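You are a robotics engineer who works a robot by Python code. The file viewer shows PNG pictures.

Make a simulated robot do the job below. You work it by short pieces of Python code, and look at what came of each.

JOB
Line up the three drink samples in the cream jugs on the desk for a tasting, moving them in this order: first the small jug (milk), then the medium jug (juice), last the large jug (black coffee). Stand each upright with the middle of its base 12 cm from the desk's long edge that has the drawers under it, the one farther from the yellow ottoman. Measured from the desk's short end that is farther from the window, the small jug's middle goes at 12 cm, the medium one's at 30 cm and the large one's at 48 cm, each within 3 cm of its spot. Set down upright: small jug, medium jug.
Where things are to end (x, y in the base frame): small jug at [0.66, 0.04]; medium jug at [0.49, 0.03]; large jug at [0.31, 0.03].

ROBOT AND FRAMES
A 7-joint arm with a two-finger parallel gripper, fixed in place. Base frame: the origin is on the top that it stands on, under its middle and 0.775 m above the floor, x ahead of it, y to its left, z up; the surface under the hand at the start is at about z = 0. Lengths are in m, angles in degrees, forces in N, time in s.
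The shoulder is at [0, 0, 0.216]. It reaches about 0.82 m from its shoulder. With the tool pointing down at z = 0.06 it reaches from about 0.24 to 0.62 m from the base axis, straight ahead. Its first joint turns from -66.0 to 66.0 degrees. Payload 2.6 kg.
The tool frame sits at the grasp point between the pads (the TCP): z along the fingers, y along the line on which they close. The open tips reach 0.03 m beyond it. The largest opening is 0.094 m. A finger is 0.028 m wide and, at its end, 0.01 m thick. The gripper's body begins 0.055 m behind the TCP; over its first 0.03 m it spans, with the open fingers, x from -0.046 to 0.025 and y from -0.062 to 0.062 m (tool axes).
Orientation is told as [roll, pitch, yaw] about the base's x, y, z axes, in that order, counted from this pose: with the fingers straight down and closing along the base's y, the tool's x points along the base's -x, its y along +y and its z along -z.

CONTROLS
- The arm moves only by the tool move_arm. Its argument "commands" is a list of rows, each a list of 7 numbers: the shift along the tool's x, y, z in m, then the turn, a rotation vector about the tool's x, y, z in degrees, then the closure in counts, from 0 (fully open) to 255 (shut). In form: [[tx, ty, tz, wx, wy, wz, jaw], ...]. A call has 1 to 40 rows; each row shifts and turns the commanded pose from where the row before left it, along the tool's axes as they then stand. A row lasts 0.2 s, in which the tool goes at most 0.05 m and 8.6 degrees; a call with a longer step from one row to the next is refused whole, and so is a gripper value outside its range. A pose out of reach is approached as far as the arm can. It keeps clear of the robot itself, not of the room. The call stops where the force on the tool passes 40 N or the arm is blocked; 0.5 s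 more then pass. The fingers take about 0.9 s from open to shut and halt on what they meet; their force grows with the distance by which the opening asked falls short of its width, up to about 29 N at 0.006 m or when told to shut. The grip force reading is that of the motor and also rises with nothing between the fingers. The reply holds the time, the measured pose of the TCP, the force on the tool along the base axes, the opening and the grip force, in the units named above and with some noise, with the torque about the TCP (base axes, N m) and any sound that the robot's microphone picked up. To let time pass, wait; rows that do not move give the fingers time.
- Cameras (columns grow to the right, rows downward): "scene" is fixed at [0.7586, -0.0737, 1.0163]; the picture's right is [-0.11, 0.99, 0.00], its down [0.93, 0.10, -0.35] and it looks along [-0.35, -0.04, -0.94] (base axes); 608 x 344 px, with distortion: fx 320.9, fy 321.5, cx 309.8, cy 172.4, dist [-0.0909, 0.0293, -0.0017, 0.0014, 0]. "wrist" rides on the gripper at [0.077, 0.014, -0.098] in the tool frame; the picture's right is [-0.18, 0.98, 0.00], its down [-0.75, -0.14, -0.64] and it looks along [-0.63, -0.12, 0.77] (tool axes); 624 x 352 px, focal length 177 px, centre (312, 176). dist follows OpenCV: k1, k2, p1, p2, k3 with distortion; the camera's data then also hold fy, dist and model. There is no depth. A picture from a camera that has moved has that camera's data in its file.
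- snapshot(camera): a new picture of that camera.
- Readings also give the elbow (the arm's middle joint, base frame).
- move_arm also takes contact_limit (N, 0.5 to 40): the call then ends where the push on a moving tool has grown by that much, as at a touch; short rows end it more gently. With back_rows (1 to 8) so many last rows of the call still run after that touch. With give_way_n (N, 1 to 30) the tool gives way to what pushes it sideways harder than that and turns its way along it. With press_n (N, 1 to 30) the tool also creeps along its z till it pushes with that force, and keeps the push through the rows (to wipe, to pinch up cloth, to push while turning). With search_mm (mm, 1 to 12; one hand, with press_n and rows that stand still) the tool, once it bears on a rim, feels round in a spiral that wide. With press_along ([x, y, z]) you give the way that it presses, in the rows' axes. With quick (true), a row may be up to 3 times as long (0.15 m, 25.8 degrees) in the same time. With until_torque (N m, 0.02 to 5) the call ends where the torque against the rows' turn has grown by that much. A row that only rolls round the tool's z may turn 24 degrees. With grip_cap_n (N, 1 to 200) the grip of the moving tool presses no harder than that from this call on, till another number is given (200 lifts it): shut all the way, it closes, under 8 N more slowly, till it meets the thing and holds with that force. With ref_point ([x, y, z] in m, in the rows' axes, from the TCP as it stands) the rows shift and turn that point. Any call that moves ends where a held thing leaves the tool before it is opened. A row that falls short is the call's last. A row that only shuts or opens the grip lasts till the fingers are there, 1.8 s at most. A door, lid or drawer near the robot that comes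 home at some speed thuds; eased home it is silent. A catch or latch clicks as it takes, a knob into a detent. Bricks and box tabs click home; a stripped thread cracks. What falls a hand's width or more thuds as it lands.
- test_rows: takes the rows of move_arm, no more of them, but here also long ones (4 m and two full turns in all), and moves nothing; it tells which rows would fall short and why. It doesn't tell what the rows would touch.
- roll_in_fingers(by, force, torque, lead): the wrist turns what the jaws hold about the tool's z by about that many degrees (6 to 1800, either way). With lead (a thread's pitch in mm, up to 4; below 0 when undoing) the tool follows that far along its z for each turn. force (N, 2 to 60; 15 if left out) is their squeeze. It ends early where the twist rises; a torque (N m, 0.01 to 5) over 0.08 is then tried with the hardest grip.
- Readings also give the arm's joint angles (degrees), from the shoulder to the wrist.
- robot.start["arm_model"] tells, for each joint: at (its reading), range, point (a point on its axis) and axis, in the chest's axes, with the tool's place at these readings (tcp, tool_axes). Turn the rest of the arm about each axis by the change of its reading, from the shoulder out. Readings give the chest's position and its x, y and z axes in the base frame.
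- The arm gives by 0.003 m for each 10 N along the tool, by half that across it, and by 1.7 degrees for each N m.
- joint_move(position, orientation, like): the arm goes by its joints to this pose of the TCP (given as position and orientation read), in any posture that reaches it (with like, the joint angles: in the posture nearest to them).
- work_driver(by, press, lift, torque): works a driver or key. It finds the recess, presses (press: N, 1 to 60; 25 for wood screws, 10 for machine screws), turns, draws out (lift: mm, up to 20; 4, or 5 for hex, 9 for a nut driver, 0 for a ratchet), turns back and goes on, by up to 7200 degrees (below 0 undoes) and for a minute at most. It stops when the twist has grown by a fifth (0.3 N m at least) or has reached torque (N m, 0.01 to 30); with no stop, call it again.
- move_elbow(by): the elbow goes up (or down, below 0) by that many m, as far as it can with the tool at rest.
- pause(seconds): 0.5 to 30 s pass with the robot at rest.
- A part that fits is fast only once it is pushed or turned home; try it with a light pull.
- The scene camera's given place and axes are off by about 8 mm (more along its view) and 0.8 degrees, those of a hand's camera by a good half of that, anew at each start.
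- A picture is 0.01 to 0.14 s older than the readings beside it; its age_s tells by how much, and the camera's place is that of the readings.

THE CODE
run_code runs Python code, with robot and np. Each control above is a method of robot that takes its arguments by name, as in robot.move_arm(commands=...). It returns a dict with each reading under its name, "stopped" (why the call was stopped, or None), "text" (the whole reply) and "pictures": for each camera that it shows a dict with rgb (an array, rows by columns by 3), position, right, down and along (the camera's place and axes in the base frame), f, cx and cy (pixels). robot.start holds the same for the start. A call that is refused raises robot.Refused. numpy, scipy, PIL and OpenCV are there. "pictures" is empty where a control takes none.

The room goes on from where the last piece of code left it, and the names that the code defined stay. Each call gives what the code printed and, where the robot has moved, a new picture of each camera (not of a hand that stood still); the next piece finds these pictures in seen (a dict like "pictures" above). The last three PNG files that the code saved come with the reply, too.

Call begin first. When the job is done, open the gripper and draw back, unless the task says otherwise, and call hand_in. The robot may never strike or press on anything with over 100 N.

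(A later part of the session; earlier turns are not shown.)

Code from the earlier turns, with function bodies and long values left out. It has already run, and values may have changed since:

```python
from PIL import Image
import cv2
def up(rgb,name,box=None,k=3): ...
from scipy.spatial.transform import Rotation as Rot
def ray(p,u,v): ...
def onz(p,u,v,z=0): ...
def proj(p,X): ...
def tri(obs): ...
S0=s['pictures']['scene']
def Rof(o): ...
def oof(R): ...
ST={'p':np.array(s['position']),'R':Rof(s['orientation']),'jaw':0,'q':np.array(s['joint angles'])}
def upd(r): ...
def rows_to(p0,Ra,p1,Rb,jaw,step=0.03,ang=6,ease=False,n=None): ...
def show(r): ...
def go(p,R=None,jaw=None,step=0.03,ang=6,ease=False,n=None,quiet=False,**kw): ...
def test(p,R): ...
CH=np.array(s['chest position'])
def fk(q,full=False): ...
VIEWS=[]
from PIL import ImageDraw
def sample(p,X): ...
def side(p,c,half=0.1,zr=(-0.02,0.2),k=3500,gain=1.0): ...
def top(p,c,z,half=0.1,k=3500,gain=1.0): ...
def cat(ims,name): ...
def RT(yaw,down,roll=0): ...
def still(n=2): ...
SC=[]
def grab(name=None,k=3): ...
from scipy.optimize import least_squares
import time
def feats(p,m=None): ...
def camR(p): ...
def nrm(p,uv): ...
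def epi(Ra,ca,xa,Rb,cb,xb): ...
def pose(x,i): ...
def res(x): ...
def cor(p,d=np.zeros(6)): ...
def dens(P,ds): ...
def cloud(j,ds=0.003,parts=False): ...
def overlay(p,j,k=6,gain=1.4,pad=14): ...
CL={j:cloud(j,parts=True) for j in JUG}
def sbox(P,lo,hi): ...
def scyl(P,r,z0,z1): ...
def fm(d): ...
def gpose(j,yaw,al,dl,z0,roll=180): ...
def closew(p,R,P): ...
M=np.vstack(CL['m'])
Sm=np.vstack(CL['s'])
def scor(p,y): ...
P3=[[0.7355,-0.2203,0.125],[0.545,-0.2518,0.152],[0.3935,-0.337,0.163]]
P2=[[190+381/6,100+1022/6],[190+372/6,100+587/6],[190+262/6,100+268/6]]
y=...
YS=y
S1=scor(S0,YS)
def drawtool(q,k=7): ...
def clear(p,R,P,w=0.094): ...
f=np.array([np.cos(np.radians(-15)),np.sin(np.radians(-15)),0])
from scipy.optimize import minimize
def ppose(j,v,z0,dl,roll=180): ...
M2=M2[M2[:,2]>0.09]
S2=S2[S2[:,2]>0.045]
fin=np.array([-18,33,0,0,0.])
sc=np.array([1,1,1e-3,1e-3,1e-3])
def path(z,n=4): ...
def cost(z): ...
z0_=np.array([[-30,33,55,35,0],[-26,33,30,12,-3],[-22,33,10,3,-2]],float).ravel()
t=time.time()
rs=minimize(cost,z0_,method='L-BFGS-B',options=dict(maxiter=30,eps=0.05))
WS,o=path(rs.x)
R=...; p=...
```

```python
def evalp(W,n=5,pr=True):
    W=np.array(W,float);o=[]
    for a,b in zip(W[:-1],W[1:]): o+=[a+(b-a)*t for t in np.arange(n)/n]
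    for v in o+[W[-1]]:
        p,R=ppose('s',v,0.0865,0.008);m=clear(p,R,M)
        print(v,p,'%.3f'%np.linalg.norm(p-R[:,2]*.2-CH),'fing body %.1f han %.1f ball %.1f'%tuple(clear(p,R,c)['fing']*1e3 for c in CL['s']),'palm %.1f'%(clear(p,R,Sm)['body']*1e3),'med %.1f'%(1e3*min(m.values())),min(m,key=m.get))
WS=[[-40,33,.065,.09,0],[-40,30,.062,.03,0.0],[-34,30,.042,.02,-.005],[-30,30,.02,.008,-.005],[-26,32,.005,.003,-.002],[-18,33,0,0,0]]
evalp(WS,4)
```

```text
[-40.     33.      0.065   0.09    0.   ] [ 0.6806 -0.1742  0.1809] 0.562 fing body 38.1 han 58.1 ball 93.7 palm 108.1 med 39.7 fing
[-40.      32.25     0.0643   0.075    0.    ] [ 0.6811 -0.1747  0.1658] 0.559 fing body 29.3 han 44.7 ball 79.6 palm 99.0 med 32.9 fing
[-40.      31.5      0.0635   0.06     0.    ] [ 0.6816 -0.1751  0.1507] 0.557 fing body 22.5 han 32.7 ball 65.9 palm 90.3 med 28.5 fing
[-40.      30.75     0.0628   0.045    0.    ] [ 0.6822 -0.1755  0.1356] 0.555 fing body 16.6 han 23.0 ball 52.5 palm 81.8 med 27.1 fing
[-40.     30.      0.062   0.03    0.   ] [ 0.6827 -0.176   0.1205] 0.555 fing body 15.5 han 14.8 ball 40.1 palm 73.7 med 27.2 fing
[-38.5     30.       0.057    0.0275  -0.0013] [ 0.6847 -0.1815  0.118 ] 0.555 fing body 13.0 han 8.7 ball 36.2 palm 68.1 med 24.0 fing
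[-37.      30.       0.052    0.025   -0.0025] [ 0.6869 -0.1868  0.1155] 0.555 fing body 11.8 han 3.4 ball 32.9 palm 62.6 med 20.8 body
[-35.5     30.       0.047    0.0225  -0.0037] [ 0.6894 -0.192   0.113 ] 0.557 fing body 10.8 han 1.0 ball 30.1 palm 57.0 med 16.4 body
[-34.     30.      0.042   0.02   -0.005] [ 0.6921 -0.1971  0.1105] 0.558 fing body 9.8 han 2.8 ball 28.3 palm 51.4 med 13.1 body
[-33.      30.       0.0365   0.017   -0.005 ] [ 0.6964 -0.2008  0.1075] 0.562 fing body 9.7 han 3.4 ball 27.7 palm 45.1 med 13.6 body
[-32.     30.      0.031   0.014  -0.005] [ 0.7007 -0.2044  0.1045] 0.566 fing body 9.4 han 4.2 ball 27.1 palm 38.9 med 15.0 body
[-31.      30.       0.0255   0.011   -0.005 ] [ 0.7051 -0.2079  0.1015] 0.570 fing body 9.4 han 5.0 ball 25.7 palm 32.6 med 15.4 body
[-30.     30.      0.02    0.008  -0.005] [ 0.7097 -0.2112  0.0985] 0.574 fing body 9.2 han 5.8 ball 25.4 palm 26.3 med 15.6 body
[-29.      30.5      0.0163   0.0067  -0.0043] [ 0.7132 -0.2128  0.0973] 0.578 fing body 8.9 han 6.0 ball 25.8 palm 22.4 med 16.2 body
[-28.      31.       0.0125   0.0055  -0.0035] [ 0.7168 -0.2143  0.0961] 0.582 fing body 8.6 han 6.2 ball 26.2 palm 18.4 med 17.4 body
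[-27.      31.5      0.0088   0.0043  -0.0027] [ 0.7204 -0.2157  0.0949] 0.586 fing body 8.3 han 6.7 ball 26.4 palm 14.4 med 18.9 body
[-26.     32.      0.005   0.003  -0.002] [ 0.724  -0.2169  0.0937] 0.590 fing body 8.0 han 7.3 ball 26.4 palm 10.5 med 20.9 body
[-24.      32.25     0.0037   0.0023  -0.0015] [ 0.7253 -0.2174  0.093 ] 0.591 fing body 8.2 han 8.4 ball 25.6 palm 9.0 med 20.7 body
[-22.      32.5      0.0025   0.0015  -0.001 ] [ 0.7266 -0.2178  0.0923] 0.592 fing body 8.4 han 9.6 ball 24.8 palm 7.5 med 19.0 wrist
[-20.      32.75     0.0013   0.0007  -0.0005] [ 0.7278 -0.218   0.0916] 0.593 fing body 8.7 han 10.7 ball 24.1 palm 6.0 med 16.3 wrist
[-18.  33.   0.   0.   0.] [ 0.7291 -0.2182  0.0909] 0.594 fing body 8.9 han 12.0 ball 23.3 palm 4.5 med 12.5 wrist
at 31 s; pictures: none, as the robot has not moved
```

```python
def ppose(j,v,z0,dl,roll=180):
    yaw,al,b,u,l,ro=v
    p,R=gpose(j,yaw,al,dl,z0,roll+ro);f=np.array([np.cos(np.radians(yaw)),np.sin(np.radians(yaw)),0]);lf=np.array([-f[1],f[0],0])
    return p-f*b+lf*l+[0,0,u],R
S2=Sm[Sm[:,2]>0.06];S2=np.vstack([S2[:-len(CL['s'][1])][::5],CL['s'][1]]);M2=M[(M[:,2]>0.12)&(M[:,0]>0.535)&(M[:,1]>-0.27)][::3]
print(len(S2),len(M2))
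def fclear(p,R,P):
    A=(P-p)@R;A[:,1]=abs(A[:,1]);h=.047
    return min(sbox(A,[-.014,h,-.055],[.014,h+.011,.03]).min(),sbox(A,[-.0165,h+.003,-.06],[.0165,h+.018,.008]).min())
out=[];prev=np.array([-18,33,0,0,0,0.])
for b in(5,12,20,28,36,44,52,60,70):
    def c1(z):
        v=np.array([z[0],z[1],b*1e-3,z[2]*1e-3,z[3]*1e-3,z[4]]);c=0
        for vv in(v,(v+prev)/2):
            p,R=ppose('s',vv,0.0865,0.008)
            c+=np.exp(-fclear(p,R,S2)/0.003)+2*np.exp(-min(clear(p,R,M2).values())/0.004)
        d=(v-prev)/[1,1,1e-3,1e-3,1e-3,1];return c+4e-4*(d[[0,1,3,4,5]]**2).sum()+2e-5*v[5]**2
    rs=minimize(c1,np.array([prev[0],prev[1],prev[3]*1e3+2,prev[4]*1e3,prev[5]]),method='L-BFGS-B',options=dict(maxiter=25,eps=0.05));z=rs.x
    prev=np.array([z[0],z[1],b*1e-3,z[2]*1e-3,z[3]*1e-3,z[4]]);out.append(prev)
WS=out[::-1]+[np.array([-18,33,0,0,0,0.])]
evalp(WS,2)
```

```text
782 171
[-46.2381  21.2754   0.07    -0.0079  -0.0237 -11.6098] [ 0.6648 -0.1808  0.0815] 0.542 fing body 18.8 han 19.4 ball 6.6 palm 76.4 med 12.3 fing
[-44.9584  21.8036   0.065   -0.008   -0.0235 -11.9686] [ 0.6676 -0.1858  0.0814] 0.543 fing body 14.5 han 15.4 ball 3.3 palm 71.0 med 13.5 fing
[-43.6787  22.3318   0.06    -0.0082  -0.0232 -12.3275] [ 0.6707 -0.1906  0.0814] 0.544 fing body 10.2 han 13.3 ball 0.3 palm 65.6 med 13.0 body
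[-41.1021  23.8303   0.056   -0.0093  -0.0198 -12.805 ] [ 0.6748 -0.1936  0.0804] 0.545 fing body 8.6 han 10.1 ball 0.8 palm 60.2 med 11.7 body
[-38.5255  25.3288   0.052   -0.0104  -0.0163 -13.2825] [ 0.679  -0.1962  0.0795] 0.547 fing body 7.3 han 8.2 ball -1.5 palm 54.6 med 14.3 body
[-36.2726  26.0742   0.048   -0.011   -0.0142 -12.721 ] [ 0.6826 -0.1991  0.079 ] 0.549 fing body 5.5 han 7.9 ball -3.9 palm 49.8 med 15.9 body
[-34.0198  26.8196   0.044   -0.0116  -0.0122 -12.1596] [ 0.6863 -0.2018  0.0785] 0.551 fing body 4.1 han 7.7 ball -5.1 palm 45.0 med 15.7 body
[-31.9664  27.6344   0.04    -0.0126  -0.01   -12.2508] [ 0.6903 -0.2038  0.0776] 0.554 fing body 3.0 han 7.2 ball -4.4 palm 40.0 med 15.3 body
[-29.913   28.4491   0.036   -0.0135  -0.0078 -12.342 ] [ 0.6943 -0.2056  0.0768] 0.557 fing body 2.0 han 6.8 ball -5.4 palm 35.1 med 14.1 body
[-28.2454  29.1604   0.032   -0.0138  -0.0063 -11.5325] [ 0.6982 -0.2074  0.0766] 0.561 fing body 1.3 han 7.0 ball -5.2 palm 30.4 med 13.5 body
[-26.5778  29.8718   0.028   -0.0141  -0.0049 -10.7231] [ 0.7021 -0.209   0.0764] 0.565 fing body 1.1 han 7.2 ball -5.3 palm 25.6 med 13.9 body
[-24.9321  30.5472   0.024   -0.0112  -0.0034  -8.8189] [ 0.7061 -0.2103  0.0794] 0.569 fing body 2.1 han 7.5 ball -0.8 palm 21.3 med 13.6 body
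[-23.2863  31.2226   0.02    -0.0082  -0.0019  -6.9148] [ 0.7101 -0.2114  0.0824] 0.573 fing body 3.5 han 7.8 ball 3.4 palm 17.8 med 13.9 body
[-22.1657  32.7842   0.016   -0.004   -0.0013  -4.5426] [ 0.7139 -0.213   0.0869] 0.579 fing body 5.3 han 8.5 ball 10.1 palm 15.8 med 13.8 body
[-21.0451  34.3457   0.012    0.0003  -0.0008  -2.1704] [ 0.7178 -0.2144  0.0913] 0.585 fing body 8.1 han 9.4 ball 16.9 palm 14.3 med 14.1 body
[-21.6222  34.602    0.0085  -0.0002  -0.0008  -2.0845] [ 0.7212 -0.2155  0.0908] 0.590 fing body 7.9 han 9.5 ball 18.7 palm 11.1 med 16.8 body
[-22.1993  34.8583   0.005   -0.0007  -0.0008  -1.9987] [ 0.7245 -0.2166  0.0903] 0.594 fing body 7.8 han 9.6 ball 20.5 palm 7.9 med 19.6 body
[-20.0997  33.9291   0.0025  -0.0004  -0.0004  -0.9994] [ 0.7268 -0.2175  0.0906] 0.594 fing body 9.2 han 10.8 ball 22.0 palm 6.2 med 17.0 wrist
[-18.  33.   0.   0.   0.   0.] [ 0.7291 -0.2182  0.0909] 0.594 fing body 8.9 han 12.0 ball 23.3 palm 4.5 med 12.5 wrist
at 31 s; pictures: none, as the robot has not moved
```

```python
S2=np.vstack([CL['s'][0][CL['s'][0][:,2]>0.04][::3],CL['s'][1],CL['s'][2]])
out=[];prev=np.array([-18,33,0,0,0,0.])
for b in(5,12,20,28,36,44,52,60,70):
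    def c1(z):
        v=np.array([z[0],z[1],b*1e-3,z[2]*1e-3,z[3]*1e-3,z[4]]);c=0
        for vv in(v,(v+prev)/2):
            p,R=ppose('s',vv,0.0865,0.008)
            c+=np.exp(-fclear(p,R,S2)/0.003)+2*np.exp(-min(clear(p,R,M2).values())/0.004)
        d=(v-prev)/[1,1,1e-3,1e-3,1e-3,1];return c+2e-4*(d[[0,1,3,4,5]]**2).sum()+2e-5*v[5]**2
    rs=minimize(c1,np.array([prev[0],prev[1],prev[3]*1e3+4,prev[4]*1e3,prev[5]]),method='L-BFGS-B',bounds=[(-45,-15),(25,40),(max(prev[3]*1e3,(b-8)*0.55),100),(-20,20),(-15,15)],options=dict(maxiter=25,eps=0.05));z=rs.x
    prev=np.array([z[0],z[1],b*1e-3,z[2]*1e-3,z[3]*1e-3,z[4]]);out.append(prev)
WS=out[::-1]+[np.array([-18,33,0,0,0,0.])]
evalp(WS,2)
```

```text
[-45.      25.       0.07     0.0341  -0.009  -13.054 ] [ 0.6745 -0.172   0.124 ] 0.549 fing body 20.4 han 28.8 ball 34.3 palm 84.1 med 27.9 fing
[-45.      25.       0.065    0.0314  -0.0103 -13.3863] [ 0.6771 -0.1765  0.1212] 0.552 fing body 18.1 han 23.9 ball 29.4 palm 78.4 med 26.6 fing
[-45.      25.       0.06     0.0286  -0.0116 -13.7186] [ 0.6798 -0.1809  0.1185] 0.555 fing body 17.3 han 19.6 ball 24.8 palm 72.7 med 25.4 fing
[-45.      25.       0.056    0.0271  -0.0128 -14.3593] [ 0.6817 -0.1846  0.117 ] 0.557 fing body 16.1 han 17.0 ball 21.9 palm 68.4 med 24.1 fing
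[-45.      25.       0.052    0.0256  -0.014  -15.    ] [ 0.6837 -0.1883  0.1154] 0.560 fing body 14.9 han 15.1 ball 19.6 palm 64.2 med 22.9 fing
[-44.6362  25.       0.048    0.0243  -0.0137 -15.    ] [ 0.6865 -0.1913  0.1142] 0.562 fing body 13.3 han 13.1 ball 19.4 palm 60.0 med 23.0 fing
[-44.2725  25.       0.044    0.023   -0.0135 -15.    ] [ 0.6894 -0.1942  0.1129] 0.565 fing body 12.0 han 12.0 ball 19.5 palm 55.9 med 23.4 fing
[-43.5196  25.4138   0.04     0.022   -0.0124 -13.8742] [ 0.6927 -0.1968  0.1119] 0.567 fing body 10.9 han 11.0 ball 20.6 palm 51.7 med 23.5 body
[-42.7666  25.8275   0.036    0.021   -0.0113 -12.7483] [ 0.6961 -0.1993  0.1109] 0.570 fing body 10.2 han 10.3 ball 22.4 palm 47.5 med 23.0 body
[-39.0423  26.6605   0.032    0.0196  -0.0096 -10.2364] [ 0.6991 -0.2031  0.1097] 0.568 fing body 9.9 han 10.0 ball 23.9 palm 43.2 med 18.5 body
[-35.3179  27.4934   0.028    0.0182  -0.0078  -7.7244] [ 0.7024 -0.2064  0.1084] 0.568 fing body 9.9 han 9.8 ball 25.5 palm 38.8 med 16.1 body
[-33.6541  28.5495   0.024    0.0132  -0.006   -8.127 ] [ 0.7064 -0.2081  0.1035] 0.572 fing body 8.4 han 8.4 ball 22.7 palm 32.7 med 18.2 body
[-31.9903  29.6056   0.02     0.0081  -0.0041  -8.5295] [ 0.7105 -0.2095  0.0986] 0.576 fing body 6.5 han 7.2 ball 19.4 palm 26.5 med 18.0 body
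[-26.4703  31.3194   0.016    0.0052  -0.0025  -4.9132] [ 0.7139 -0.2124  0.0958] 0.578 fing body 7.8 han 8.3 ball 19.4 palm 21.1 med 13.7 body
[-20.9503  33.0332   0.012    0.0022  -0.0009  -1.2968] [ 0.7177 -0.2144  0.0931] 0.583 fing body 9.4 han 9.5 ball 19.5 palm 15.8 med 13.5 body
[-21.7872  34.3123   0.0085   0.0014  -0.001   -0.8366] [ 0.7211 -0.2156  0.0924] 0.589 fing body 9.0 han 9.4 ball 21.1 palm 12.0 med 16.4 body
[-22.624   35.5913   0.005    0.0005  -0.0012  -0.3764] [ 0.7244 -0.2169  0.0917] 0.595 fing body 8.7 han 9.3 ball 22.9 palm 8.4 med 19.2 body
[-20.312   34.2957   0.0025   0.0003  -0.0006  -0.1882] [ 0.7268 -0.2177  0.0913] 0.595 fing body 8.9 han 10.6 ball 23.4 palm 6.5 med 17.7 wrist
[-18.  33.   0.   0.   0.   0.] [ 0.7291 -0.2182  0.0909] 0.594 fing body 8.9 han 12.0 ball 23.3 palm 4.5 med 12.5 wrist
at 31 s; pictures: none, as the robot has not moved
```

```python
def sync(n=4):
    ps=[];Rs=[];fs=[];ts=[]
    for i in range(n):
        r=robot.move_arm(commands=[[0,0,0,0,0,0,ST['jaw']]]);ps.append(r['position']);Rs.append(Rof(r['orientation']));fs.append(r['wrist_force']);ts.append(r['torque'])
    upd(r);ST['p']=np.mean(ps,0);ST['R']=Rot.from_matrix(np.array(Rs)).mean().as_matrix()
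    ST['cp']=ST['p'].copy();ST['cR']=ST['R'].copy();return np.mean(fs,0),np.mean(ts,0)
def mv(wps,jaw=None,step=0.02,ang=4,ease=True,settle=2,quiet=False,**kw):
    """wps: list of (p,R); rows are built from the tracked commanded pose"""
    if jaw is None:jaw=ST['jaw']
    ST['jaw']=jaw;rows=[];p0,Ra=ST['cp'],ST['cR']
    for p,R in wps:
        rows+=rows_to(p0,Ra,p,R,jaw,step,ang,ease);p0,Ra=np.array(p,float),R
    rows+=[[0,0,0,0,0,0,jaw]]*settle
    for i in range(0,len(rows),40):
        r=robot.move_arm(commands=rows[i:i+40],**kw);upd(r)
        if r['stopped']:break
    if r['stopped']:
        show(r);sync();return r
    ST['cp'],ST['cR']=p0,Ra
    if not quiet:
        print('pos',ST['p'],'err mm',((ST['p']-p0)*1e3).round(1),'deg',np.degrees(Rot.from_matrix(ST['R']@Ra.T).as_rotvec()).round(2),'F',r['wrist_force'],'T',r['torque'],'w',r['width'],r['grip_force'],'q',r['joint angles'])
        for l in r['text'].split('\n'):
            if not any(l.startswith(k) for k in('clock','position','orientation','wrist_force','torque','width','grip_force','joint angles','elbow','chest','joints allow')): print('  >',l)
    return r
WS=np.array([[-42,27,.07,.09,-.005,-8],[-44,25,.056,.027,-.012,-13],[-42,26,.036,.021,-.011,-12],[-34,28,.024,.014,-.006,-6],[-26,32,.012,.004,-.0025,-2],[-22,34,.005,.001,-.001,0],[-18,33,0,0,0,0]])
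evalp(WS,2)
PS=[ppose('s',v,0.0865,0.008) for v in WS]
sync()
rows=[];p0,Ra=ST['cp'],ST['cR']
for p,R in PS: rows+=rows_to(p0,Ra,p,R,0,0.05,8);p0,Ra=p,R
print(robot.test_rows(commands=rows)['text'])
mv([(PS[0][0]+[0,0.02,0.05],PS[0][1])],step=0.03,ang=6)
mv([PS[0]]);pa=cor(grab())
mv([PS[1]],step=0.012);pb=cor(grab())
cat([overlay(pa,'s',gain=1.0),overlay(pb,'s',gain=1.0)],'a.png')
up(SC[-1]['rgb'],'b.png',(200,140,370,310),5)
```

```text
[-42.     27.      0.07    0.09   -0.005  -8.   ] [ 0.6748 -0.1724  0.1801] 0.548 fing body 35.3 han 65.6 ball 88.0 palm 109.2 med 39.2 fing
[-43.      26.       0.063    0.0585  -0.0085 -10.5   ] [ 0.6784 -0.1786  0.1485] 0.551 fing body 15.8 han 38.0 ball 55.2 palm 88.2 med 25.3 fing
[-44.     25.      0.056   0.027  -0.012 -13.   ] [ 0.6817 -0.185   0.1169] 0.555 fing body 15.9 han 15.9 ball 22.9 palm 68.4 med 23.1 fing
[-43.      25.5      0.046    0.024   -0.0115 -12.5   ] [ 0.6887 -0.1924  0.1139] 0.562 fing body 12.1 han 10.3 ball 22.2 palm 58.0 med 23.2 fing
[-42.     26.      0.036   0.021  -0.011 -12.   ] [ 0.696  -0.1996  0.111 ] 0.569 fing body 10.2 han 10.1 ball 22.8 palm 47.5 med 22.0 body
[-38.      27.       0.03     0.0175  -0.0085  -9.    ] [ 0.701  -0.2041  0.1076] 0.569 fing body 9.5 han 8.7 ball 24.2 palm 40.4 med 18.9 body
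[-34.     28.      0.024   0.014  -0.006  -6.   ] [ 0.7064 -0.2079  0.1043] 0.572 fing body 9.4 han 7.6 ball 25.4 palm 33.2 med 19.2 body
[-30.      30.       0.018    0.009   -0.0043  -4.    ] [ 0.7118 -0.2115  0.0995] 0.576 fing body 8.7 han 7.4 ball 24.0 palm 25.1 med 15.9 body
[-26.      32.       0.012    0.004   -0.0025  -2.    ] [ 0.7175 -0.2143  0.0947] 0.583 fing body 8.3 han 7.7 ball 22.6 palm 17.0 med 16.0 body
[-24.      33.       0.0085   0.0025  -0.0018  -1.    ] [ 0.7209 -0.2157  0.0934] 0.587 fing body 8.9 han 8.5 ball 23.1 palm 13.0 med 17.2 body
[-22.     34.      0.005   0.001  -0.001   0.   ] [ 0.7243 -0.2169  0.092 ] 0.592 fing body 9.1 han 9.3 ball 23.6 palm 9.0 med 19.1 body
[-20.      33.5      0.0025   0.0005  -0.0005   0.    ] [ 0.7267 -0.2176  0.0914] 0.593 fing body 9.0 han 10.6 ball 23.6 palm 6.8 med 16.4 wrist
[-18.  33.   0.   0.   0.   0.] [ 0.7291 -0.2182  0.0909] 0.594 fing body 8.9 han 12.0 ball 23.3 palm 4.5 med 12.5 wrist
every row is in reach
pos [ 0.6751 -0.1518  0.2348] err mm [0.3 0.6 4.7] deg [ 0.17 -0.05 -0.07] F [-0.8, -0.3, 0.0] T [-0.03, 0.0, -0.04] w 0.0939 0.0 q [-4.2, 47.1, -14.2, 64.6, -69.2, 35.1, -112.1]
  > mean force: [-0.26, 0.13, 0.22]
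pos [ 0.6758 -0.1725  0.1834] err mm [ 1.  -0.1  3.3] deg [ 0.17 -0.16 -0.08] F [1.1, 0.9, 0.0] T [0.02, -0.03, 0.01] w 0.0939 0.1 q [-4.4, 52.0, -18.5, 66.6, -72.8, 28.3, -100.7]
  > mean force: [-0.39, -0.72, -0.12]
pos [ 0.6849 -0.1873  0.1182] err mm [ 3.2 -2.3  1.3] deg [ 0.18 -0.14 -0.25] F [0.0, 0.4, 0.6] T [0.01, -0.02, 0.02] w 0.0939 0.1 q [-6.5, 62.1, -24.7, 63.0, -78.3, 26.4, -90.7]
  > mean force: [0.02, 0.02, -0.29]
at 39 s; pictures: scene, wrist, a.png, b.png
```

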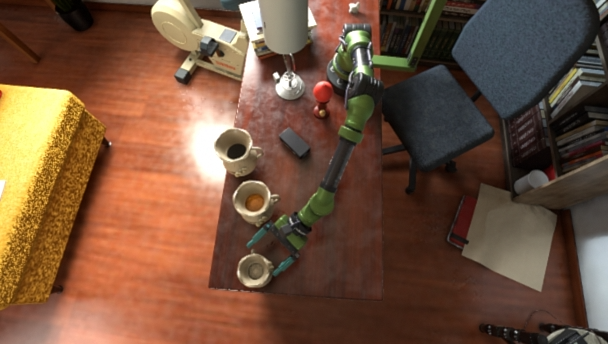

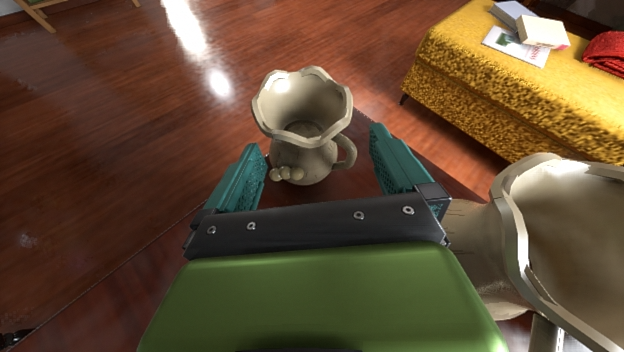

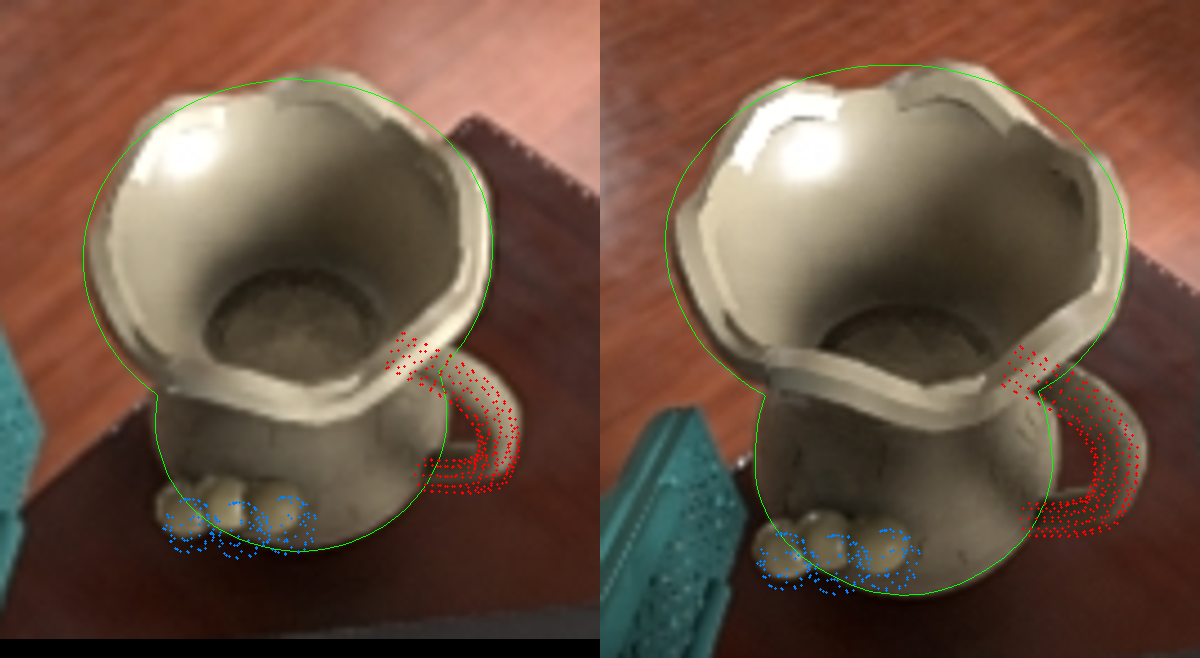

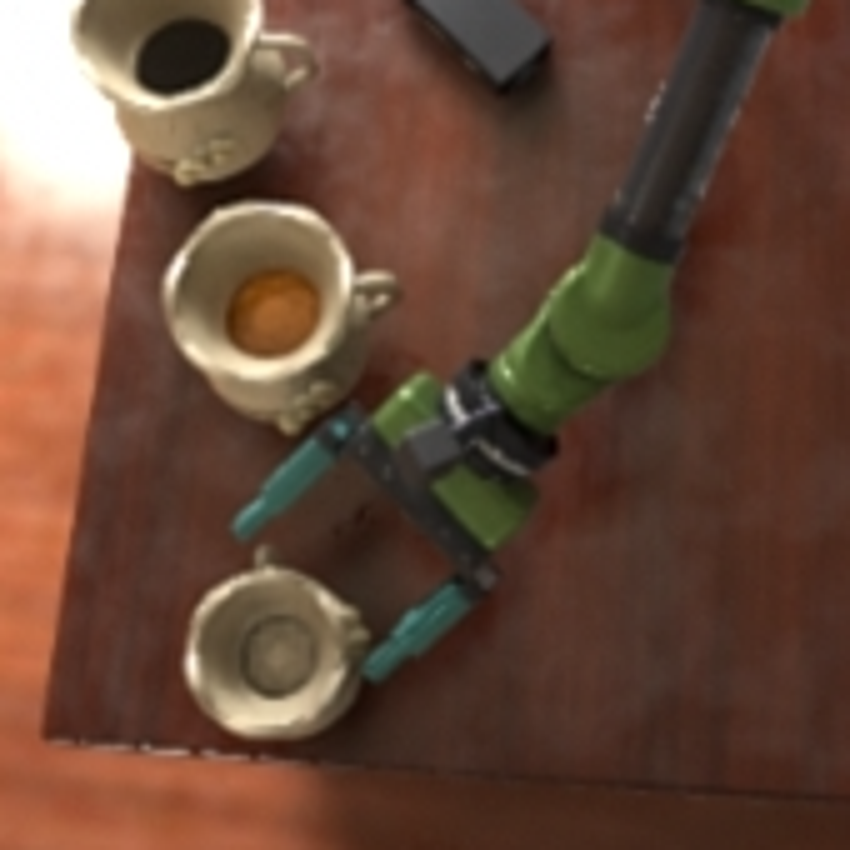

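```python
print((VIEWS[-2]['tp']-PS[0][0])*1e3,(VIEWS[-1]['tp']-PS[1][0])*1e3)
for i in range(5):
    r=robot.move_arm(commands=[[0,0,0,0,0,0,0]]);print((np.array(r['position'])-PS[1][0])*1e3,(fk(r['joint angles'])[0]-PS[1][0])*1e3)
sync()
mv([PS[1]],n=None) if False else mv([PS[1]])
for i in range(3):
    r=robot.move_arm(commands=[[0,0,0,0,0,0,0]]);print((np.array(r['position'])-PS[1][0])*1e3)
```

```text
[ 0.963  -0.193   3.0681] [ 3.2345 -2.2054  1.4191]
[ 3.2345 -2.2054  1.4191] [ 1.9743 -0.6809  3.0572]
[ 3.2345 -2.2054  1.4191] [ 1.9743 -0.6809  3.0572]
[ 3.2345 -2.2054  1.4191] [ 1.9743 -0.6809  3.0572]
[ 3.2345 -2.2054  1.4191] [ 1.9743 -0.6809  3.0572]
[ 3.2345 -2.2054  1.4191] [ 1.9743 -0.6809  3.0572]
pos [ 0.6804 -0.1847  0.1185] err mm [-1.3  0.3  1.6] deg [-0.25 -0.12  0.36] F [-0.7, 0.6, 0.0] T [-0.01, -0.03, -0.07] w 0.0939 0.0 q [-7.9, 61.8, -26.6, 65.0, -80.1, 25.1, -87.2]
  > mean force: [-0.04, 0.21, 0.07]
[-1.2655  0.1946  1.6191]
[-1.2655  0.0946  1.5191]
[-1.2655  0.0946  1.5191]
at 44 s; pictures: scene, wrist
```

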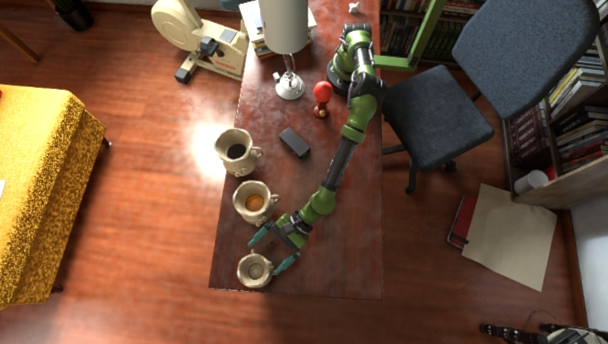

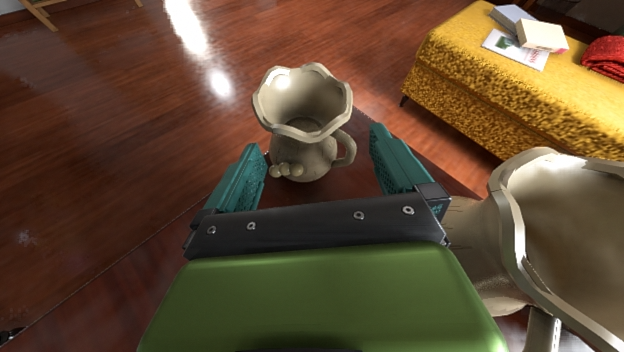

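```python
def rep(own,oth):
    a=clear(ST['p'],ST['R'],own);m=clear(ST['p'],ST['R'],oth)
    print('   own fing %.1f palm %.1f motor %.1f | other %.1f %s'%(a['fing']*1e3,a['body']*1e3,a['motor']*1e3,1e3*min(m.values()),min(m,key=m.get)))
    return min(a['fing'],min(m.values()))
def half(g=0.5):
    ST['cp']=ST['cp']+g*(ST['p']-ST['cp'])
    ST['cR']=Rot.from_rotvec(g*Rot.from_matrix(ST['R']@ST['cR'].T).as_rotvec()).as_matrix()@ST['cR']
for i in(2,3):
    half();r=mv([PS[i]],step=0.006,ang=1.5,contact_limit=3)
    if r['stopped'] or rep(Sm,M)<0.004:break
pb=cor(grab())
cat([overlay(pb,'s',gain=1.0)],'a.png')
up(SC[-1]['rgb'],'b.png',(200,140,370,310),5)
```

```text
pos [ 0.6957 -0.1978  0.1112] err mm [-0.3  1.8  0.2] deg [-0.27  0.12  0.29] F [0.4, -0.1, -0.2] T [0.03, -0.01, -0.01] w 0.0939 0.0 q [-3.0, 64.1, -22.6, 59.3, -77.3, 23.4, -92.9]
  > mean force: [0.12, 0.29, -0.26]
   own fing 9.1 palm 49.0 motor 59.3 | other 22.7 body
pos [ 0.7042 -0.2091  0.1047] err mm [-2.2 -1.2  0.4] deg [-0.04  0.14 -0.08] F [-0.3, 0.7, 0.0] T [0.0, -0.03, 0.01] w 0.0939 0.0 q [1.8, 64.2, -19.3, 57.9, -76.0, 13.9, -90.5]
  > mean force: [-0.25, -0.41, 0.18]
   own fing 8.0 palm 34.4 motor 47.0 | other 16.8 body
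at 49 s; pictures: scene, wrist, a.png, b.png
```

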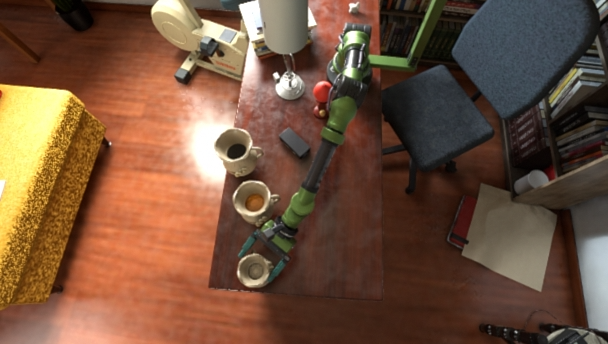

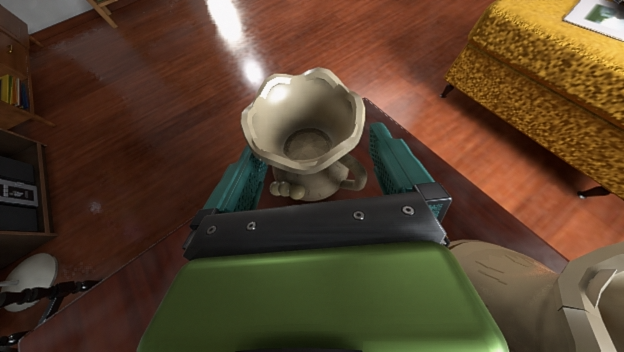

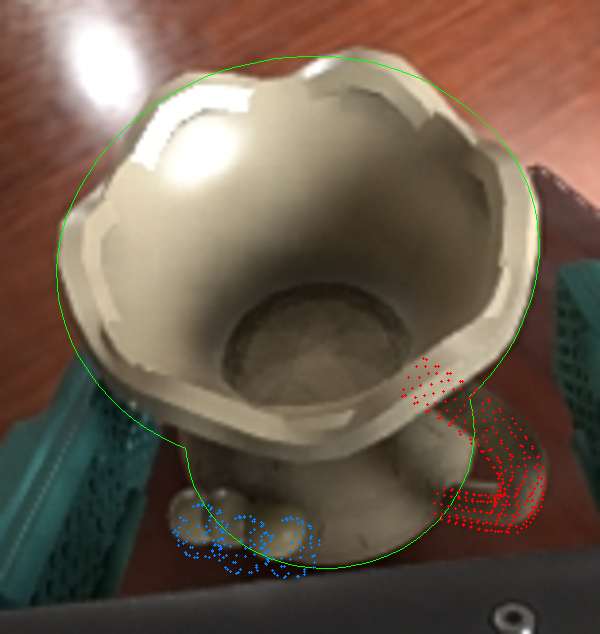

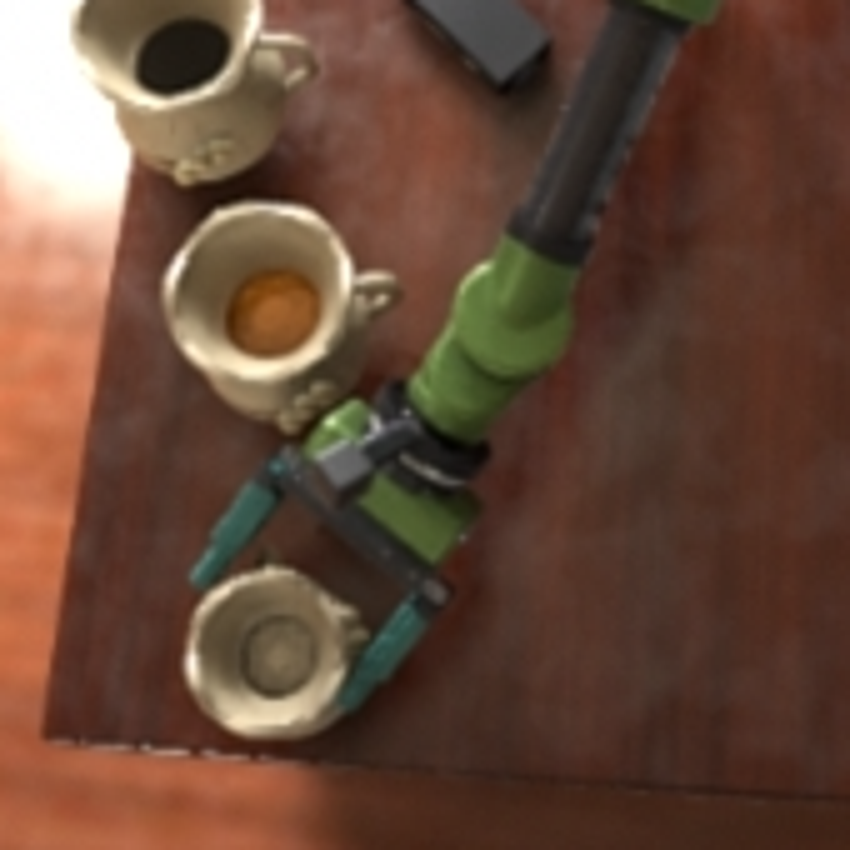

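```python
for i in(4,5):
    half(0.3);r=mv([PS[i]],step=0.004,ang=1.0,contact_limit=3)
    if r['stopped'] or rep(Sm,M)<0.004:break
pb=cor(grab())
cat([overlay(pb,'s',gain=1.0)],'a.png')
up(SC[-1]['rgb'],'b.png',(200,140,370,310),5)
```

```text
pos [ 0.7169 -0.2128  0.0956] err mm [-0.6  1.5  0.9] deg [ 0.17 -0.13 -0.03] F [0.1, 0.4, -0.9] T [0.01, 0.0, 0.01] w 0.0939 0.0 q [14.4, 65.5, 1.1, 52.0, -69.5, 13.6, -114.0]
  > mean force: [-0.1, 0.15, 0.16]
   own fing 6.6 palm 18.5 motor 35.9 | other 15.8 body
pos [ 0.7235 -0.2173  0.0921] err mm [-0.8 -0.4  0.1] deg [ 0.12 -0.16 -0.05] F [-0.2, 0.0, 0.5] T [-0.02, -0.01, 0.0] w 0.0939 0.0 q [21.2, 68.3, 15.1, 47.3, -65.5, 17.2, -132.1]
  > mean force: [-0.01, -0.01, 0.08]
   own fing 8.6 palm 9.6 motor 27.9 | other 18.2 body
at 54 s; pictures: scene, wrist, a.png, b.png
```

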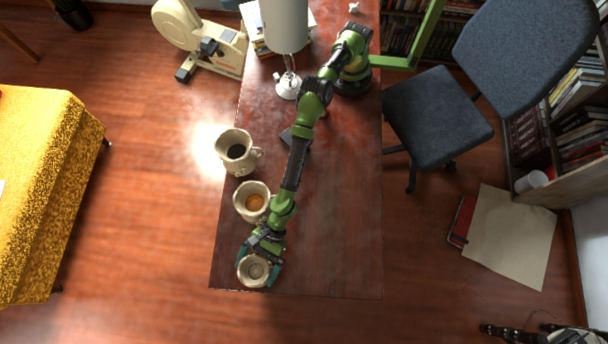

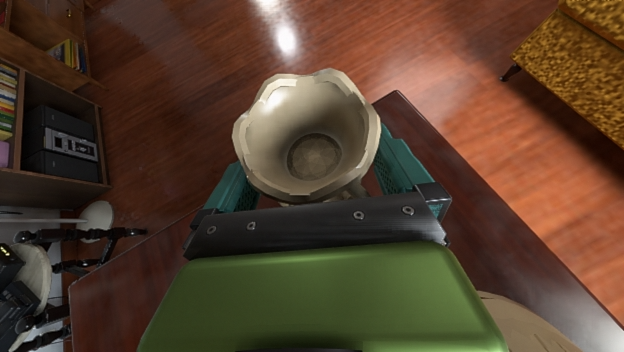

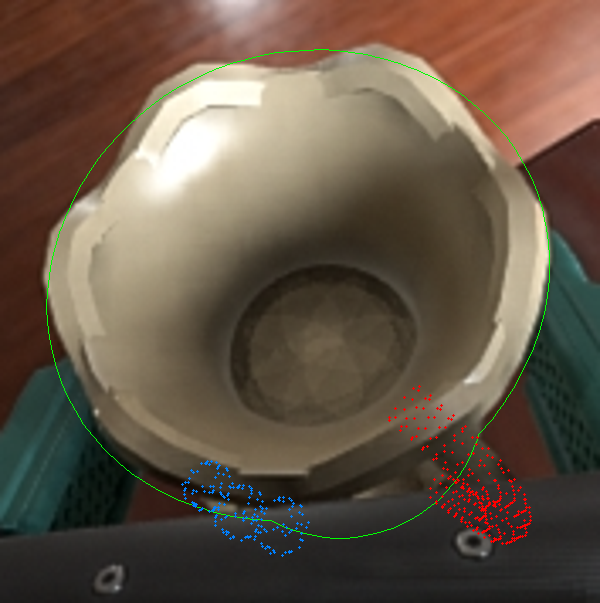

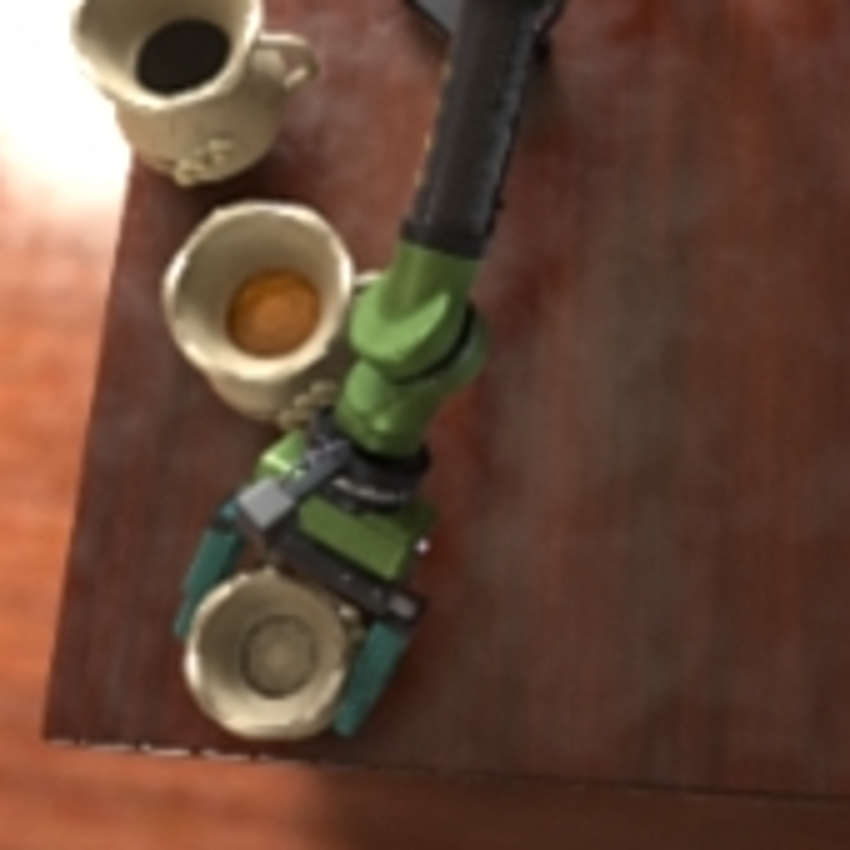

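```python
pf,Rf=gpose('s',-18,33,0.009,0.0865)
half(0.3);r=mv([(pf,Rf)],step=0.004,ang=1.0,contact_limit=3);rep(Sm,M)
print('neck',closew(ST['p'],ST['R'],CL['s'][0]),'handle',closew(ST['p'],ST['R'],CL['s'][1]))
r=robot.pause(seconds=1);print(r['text'])
pre=cor(grab())
def jaws(vals):
    r=robot.move_arm(commands=[[0,0,0,0,0,0,int(v)] for v in vals]);upd(r);ST['jaw']=int(vals[-1])
    print('jaw',vals[-1],'w',r['width'],'gf',r['grip_force'],'F',r['wrist_force'],'T',r['torque'],r['stopped'],[l for l in r['text'].split('\n') if 'mean' in l or 'sound' in l]);return r
jaws([20,40,50,50]);pb=cor(grab())
cat([overlay(pb,'s',gain=1.0)],'a.png')
up(SC[-1]['rgb'],'b.png',(200,140,370,310),5)
```

```text
pos [ 0.7286 -0.2182  0.0911] err mm [ 0.3 -0.2 -0.3] deg [ 0.23 -0.18  0.02] F [-0.4, 0.2, -0.8] T [-0.01, 0.01, 0.02] w 0.0939 0.0 q [24.2, 69.9, 20.8, 45.9, -64.5, 15.1, -139.5]
  > mean force: [0.09, -0.27, -0.4]
   own fing 8.7 palm 5.1 motor 20.5 | other 12.0 wrist
neck (np.float64(-0.0337), np.float64(0.0338)) handle (np.float64(0.0128), np.float64(0.0336))
clock: 57.2
position: [0.7286, -0.2182, 0.0913]
orientation: [-0.3, 57.1, 161.6]
wrist_force: [0.0, -0.7, 0.1]
mean force: [-0.05, -0.08, 0.14]
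torque: [0.02, 0.0, 0.01]
width: 0.0939
grip_force: 0.1
joint angles: [24.2, 69.9, 20.7, 46.0, -64.5, 15.1, -139.4]
elbow: [0.2765, -0.1145, 0.2987]
chest position: [-0.0007, 0.0, 0.2161]
chest axes: [[1.0, 0.0, 0.0], [0.0, 1.0, 0.0], [0.0, 0.0, 1.0]]
jaw 50 w 0.0759 gf 0.0 F [0.4, -0.6, -0.1] T [0.0, 0.01, 0.01] None ['mean force: [-0.21, 0.17, 0.29]']
at 60 s; pictures: scene, wrist, a.png, b.png
```

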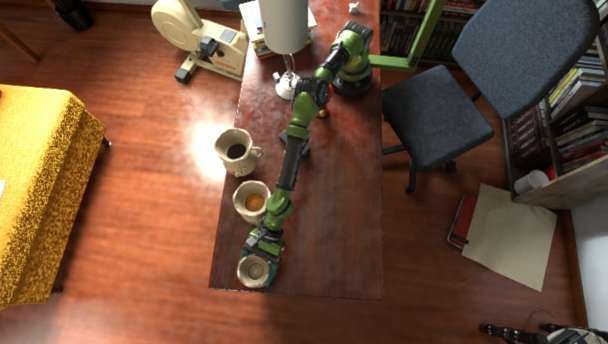

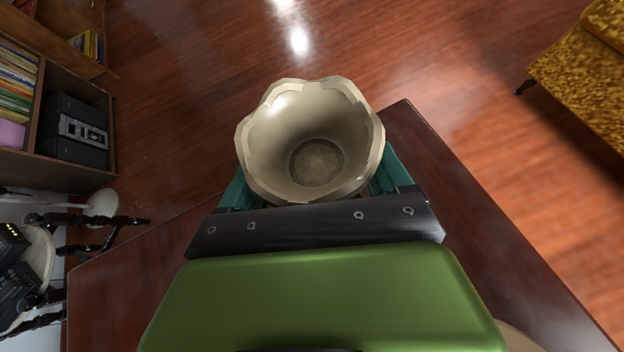

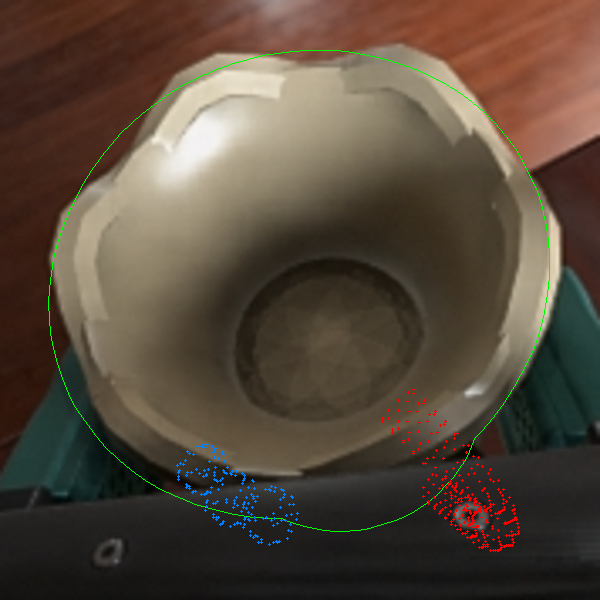

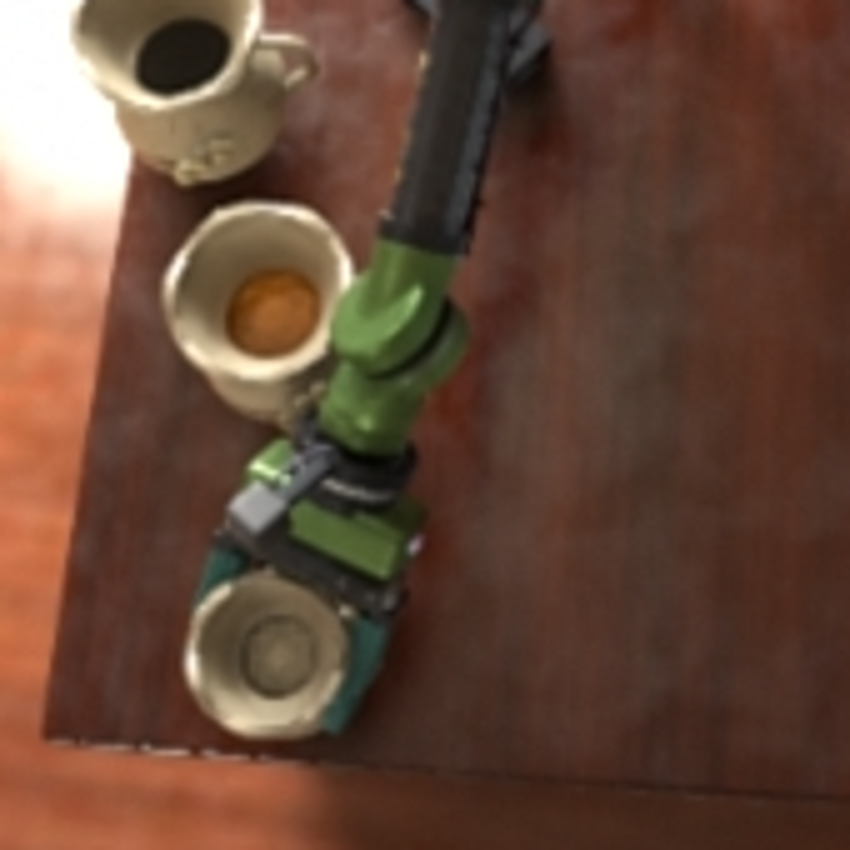

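```python
for v in(60,70,80,90,100,112):
    r=jaws([v,v,v])
    if r['grip_force']>25:break
pb=cor(grab())
cat([overlay(pre,'s',gain=1.0),overlay(pb,'s',gain=1.0)],'a.png')
up(SC[-1]['rgb'],'b.png',(200,140,370,310),5)
```

```text
jaw 60 w 0.072 gf 0.6 F [-0.7, -0.3, 0.5] T [-0.02, 0.01, 0.0] None ['mean force: [-0.26, -0.61, 0.22]']
jaw 70 w 0.0709 gf 13.7 F [-0.1, -0.9, 0.6] T [0.11, 0.01, -0.02] None ['mean force: [-0.12, -0.29, 0.28]']
jaw 80 w 0.0689 gf 17.4 F [-0.7, -0.3, 3.4] T [0.18, -0.06, -0.02] None ['mean force: [0.25, 0.25, 2.06]']
jaw 90 w 0.0688 gf 28.3 F [1.1, -0.7, 2.6] T [0.09, -0.15, -0.01] None ['mean force: [0.33, -0.22, 2.22]']
at 64 s; pictures: scene, wrist, a.png, b.png
```

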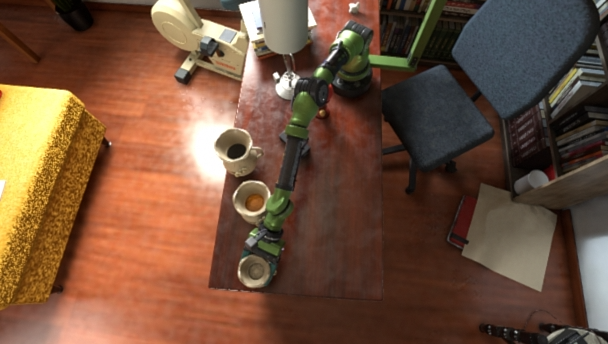

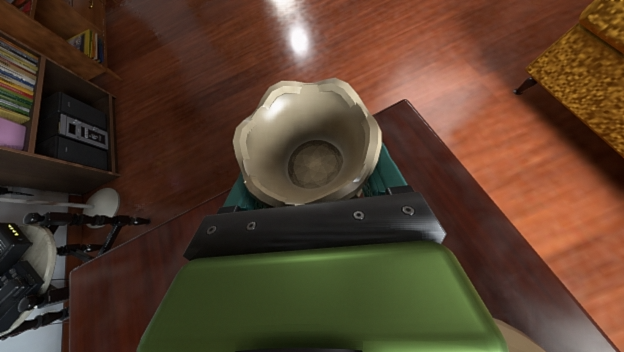

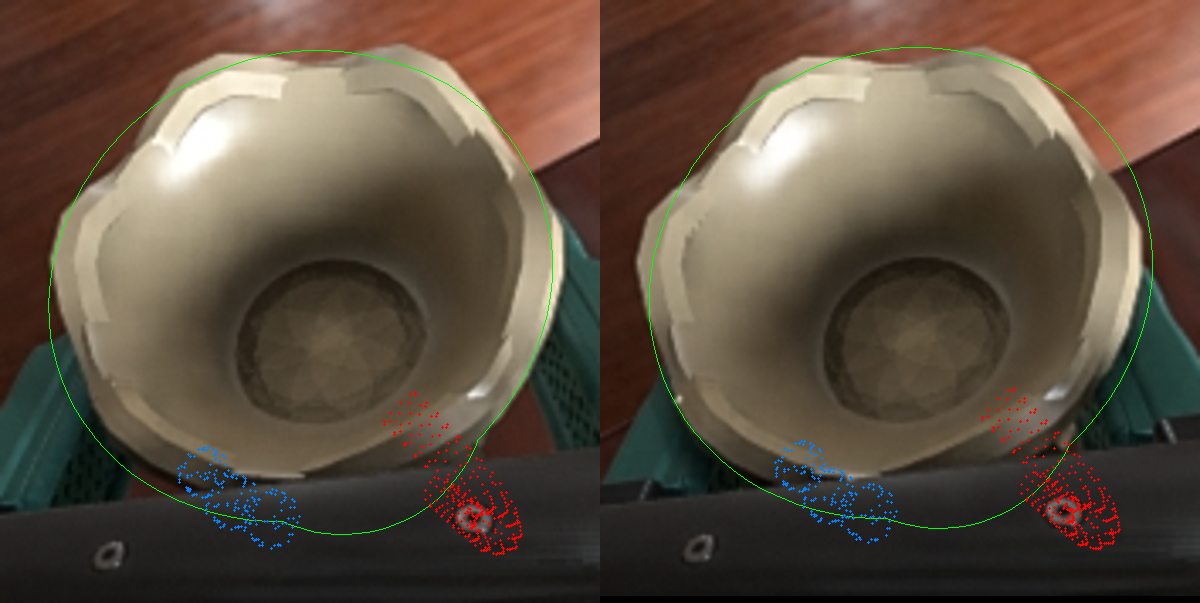

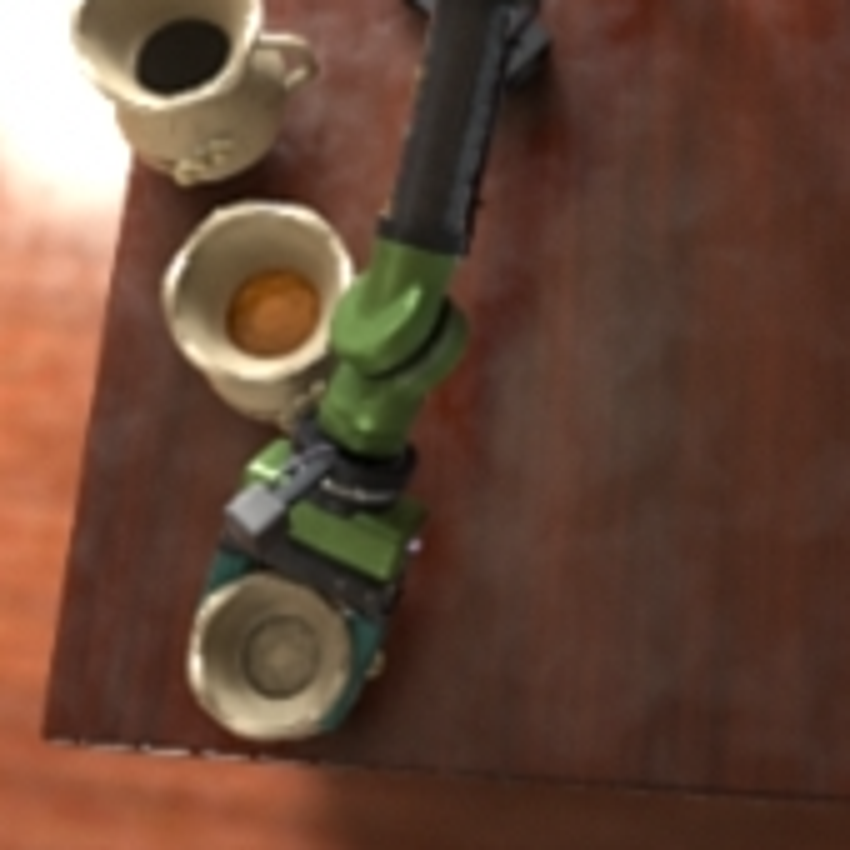

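```python
jaws([125,125]);g0=cor(grab());G={'s':(ST['p'].copy(),ST['R'].copy())}
r=mv([(ST['cp']+[0,0.001,0.02],ST['cR'])],step=0.005)
r=robot.pause(seconds=1);print([l for l in r['text'].split('\n') if l.startswith(('mean','torque','width','grip','sound'))])
g1=cor(grab())
def cmp(a,b,name='a.png',box=(190,30,450,220),k=3):
    cat([Image.fromarray(np.asarray(p['rgb'])).crop(box).resize(((box[2]-box[0])*k,(box[3]-box[1])*k),Image.BICUBIC) for p in(a,b)],name)
cmp(g0,g1)
```

```text
jaw 125 w 0.0688 gf 28.4 F [0.1, -0.3, 3.1] T [0.1, -0.13, -0.01] None ['mean force: [0.42, -0.21, 2.49]']
pos [ 0.7282 -0.2177  0.1102] err mm [-0.1 -0.7 -1.2] deg [ 0.04  0.3  -0.18] F [0.6, -0.3, -5.0] T [-0.02, -0.01, -0.01] w 0.0688 28.6 q [25.2, 68.3, 23.7, 46.0, -63.7, 18.3, -144.0]
  > mean force: [0.13, 0.03, -4.48]
['mean force: [0.32, 0.12, -4.16]', 'torque: [0.02, 0.04, 0.02]', 'width: 0.0688', 'grip_force: 28.7']
at 69 s; pictures: scene, wrist, a.png
```

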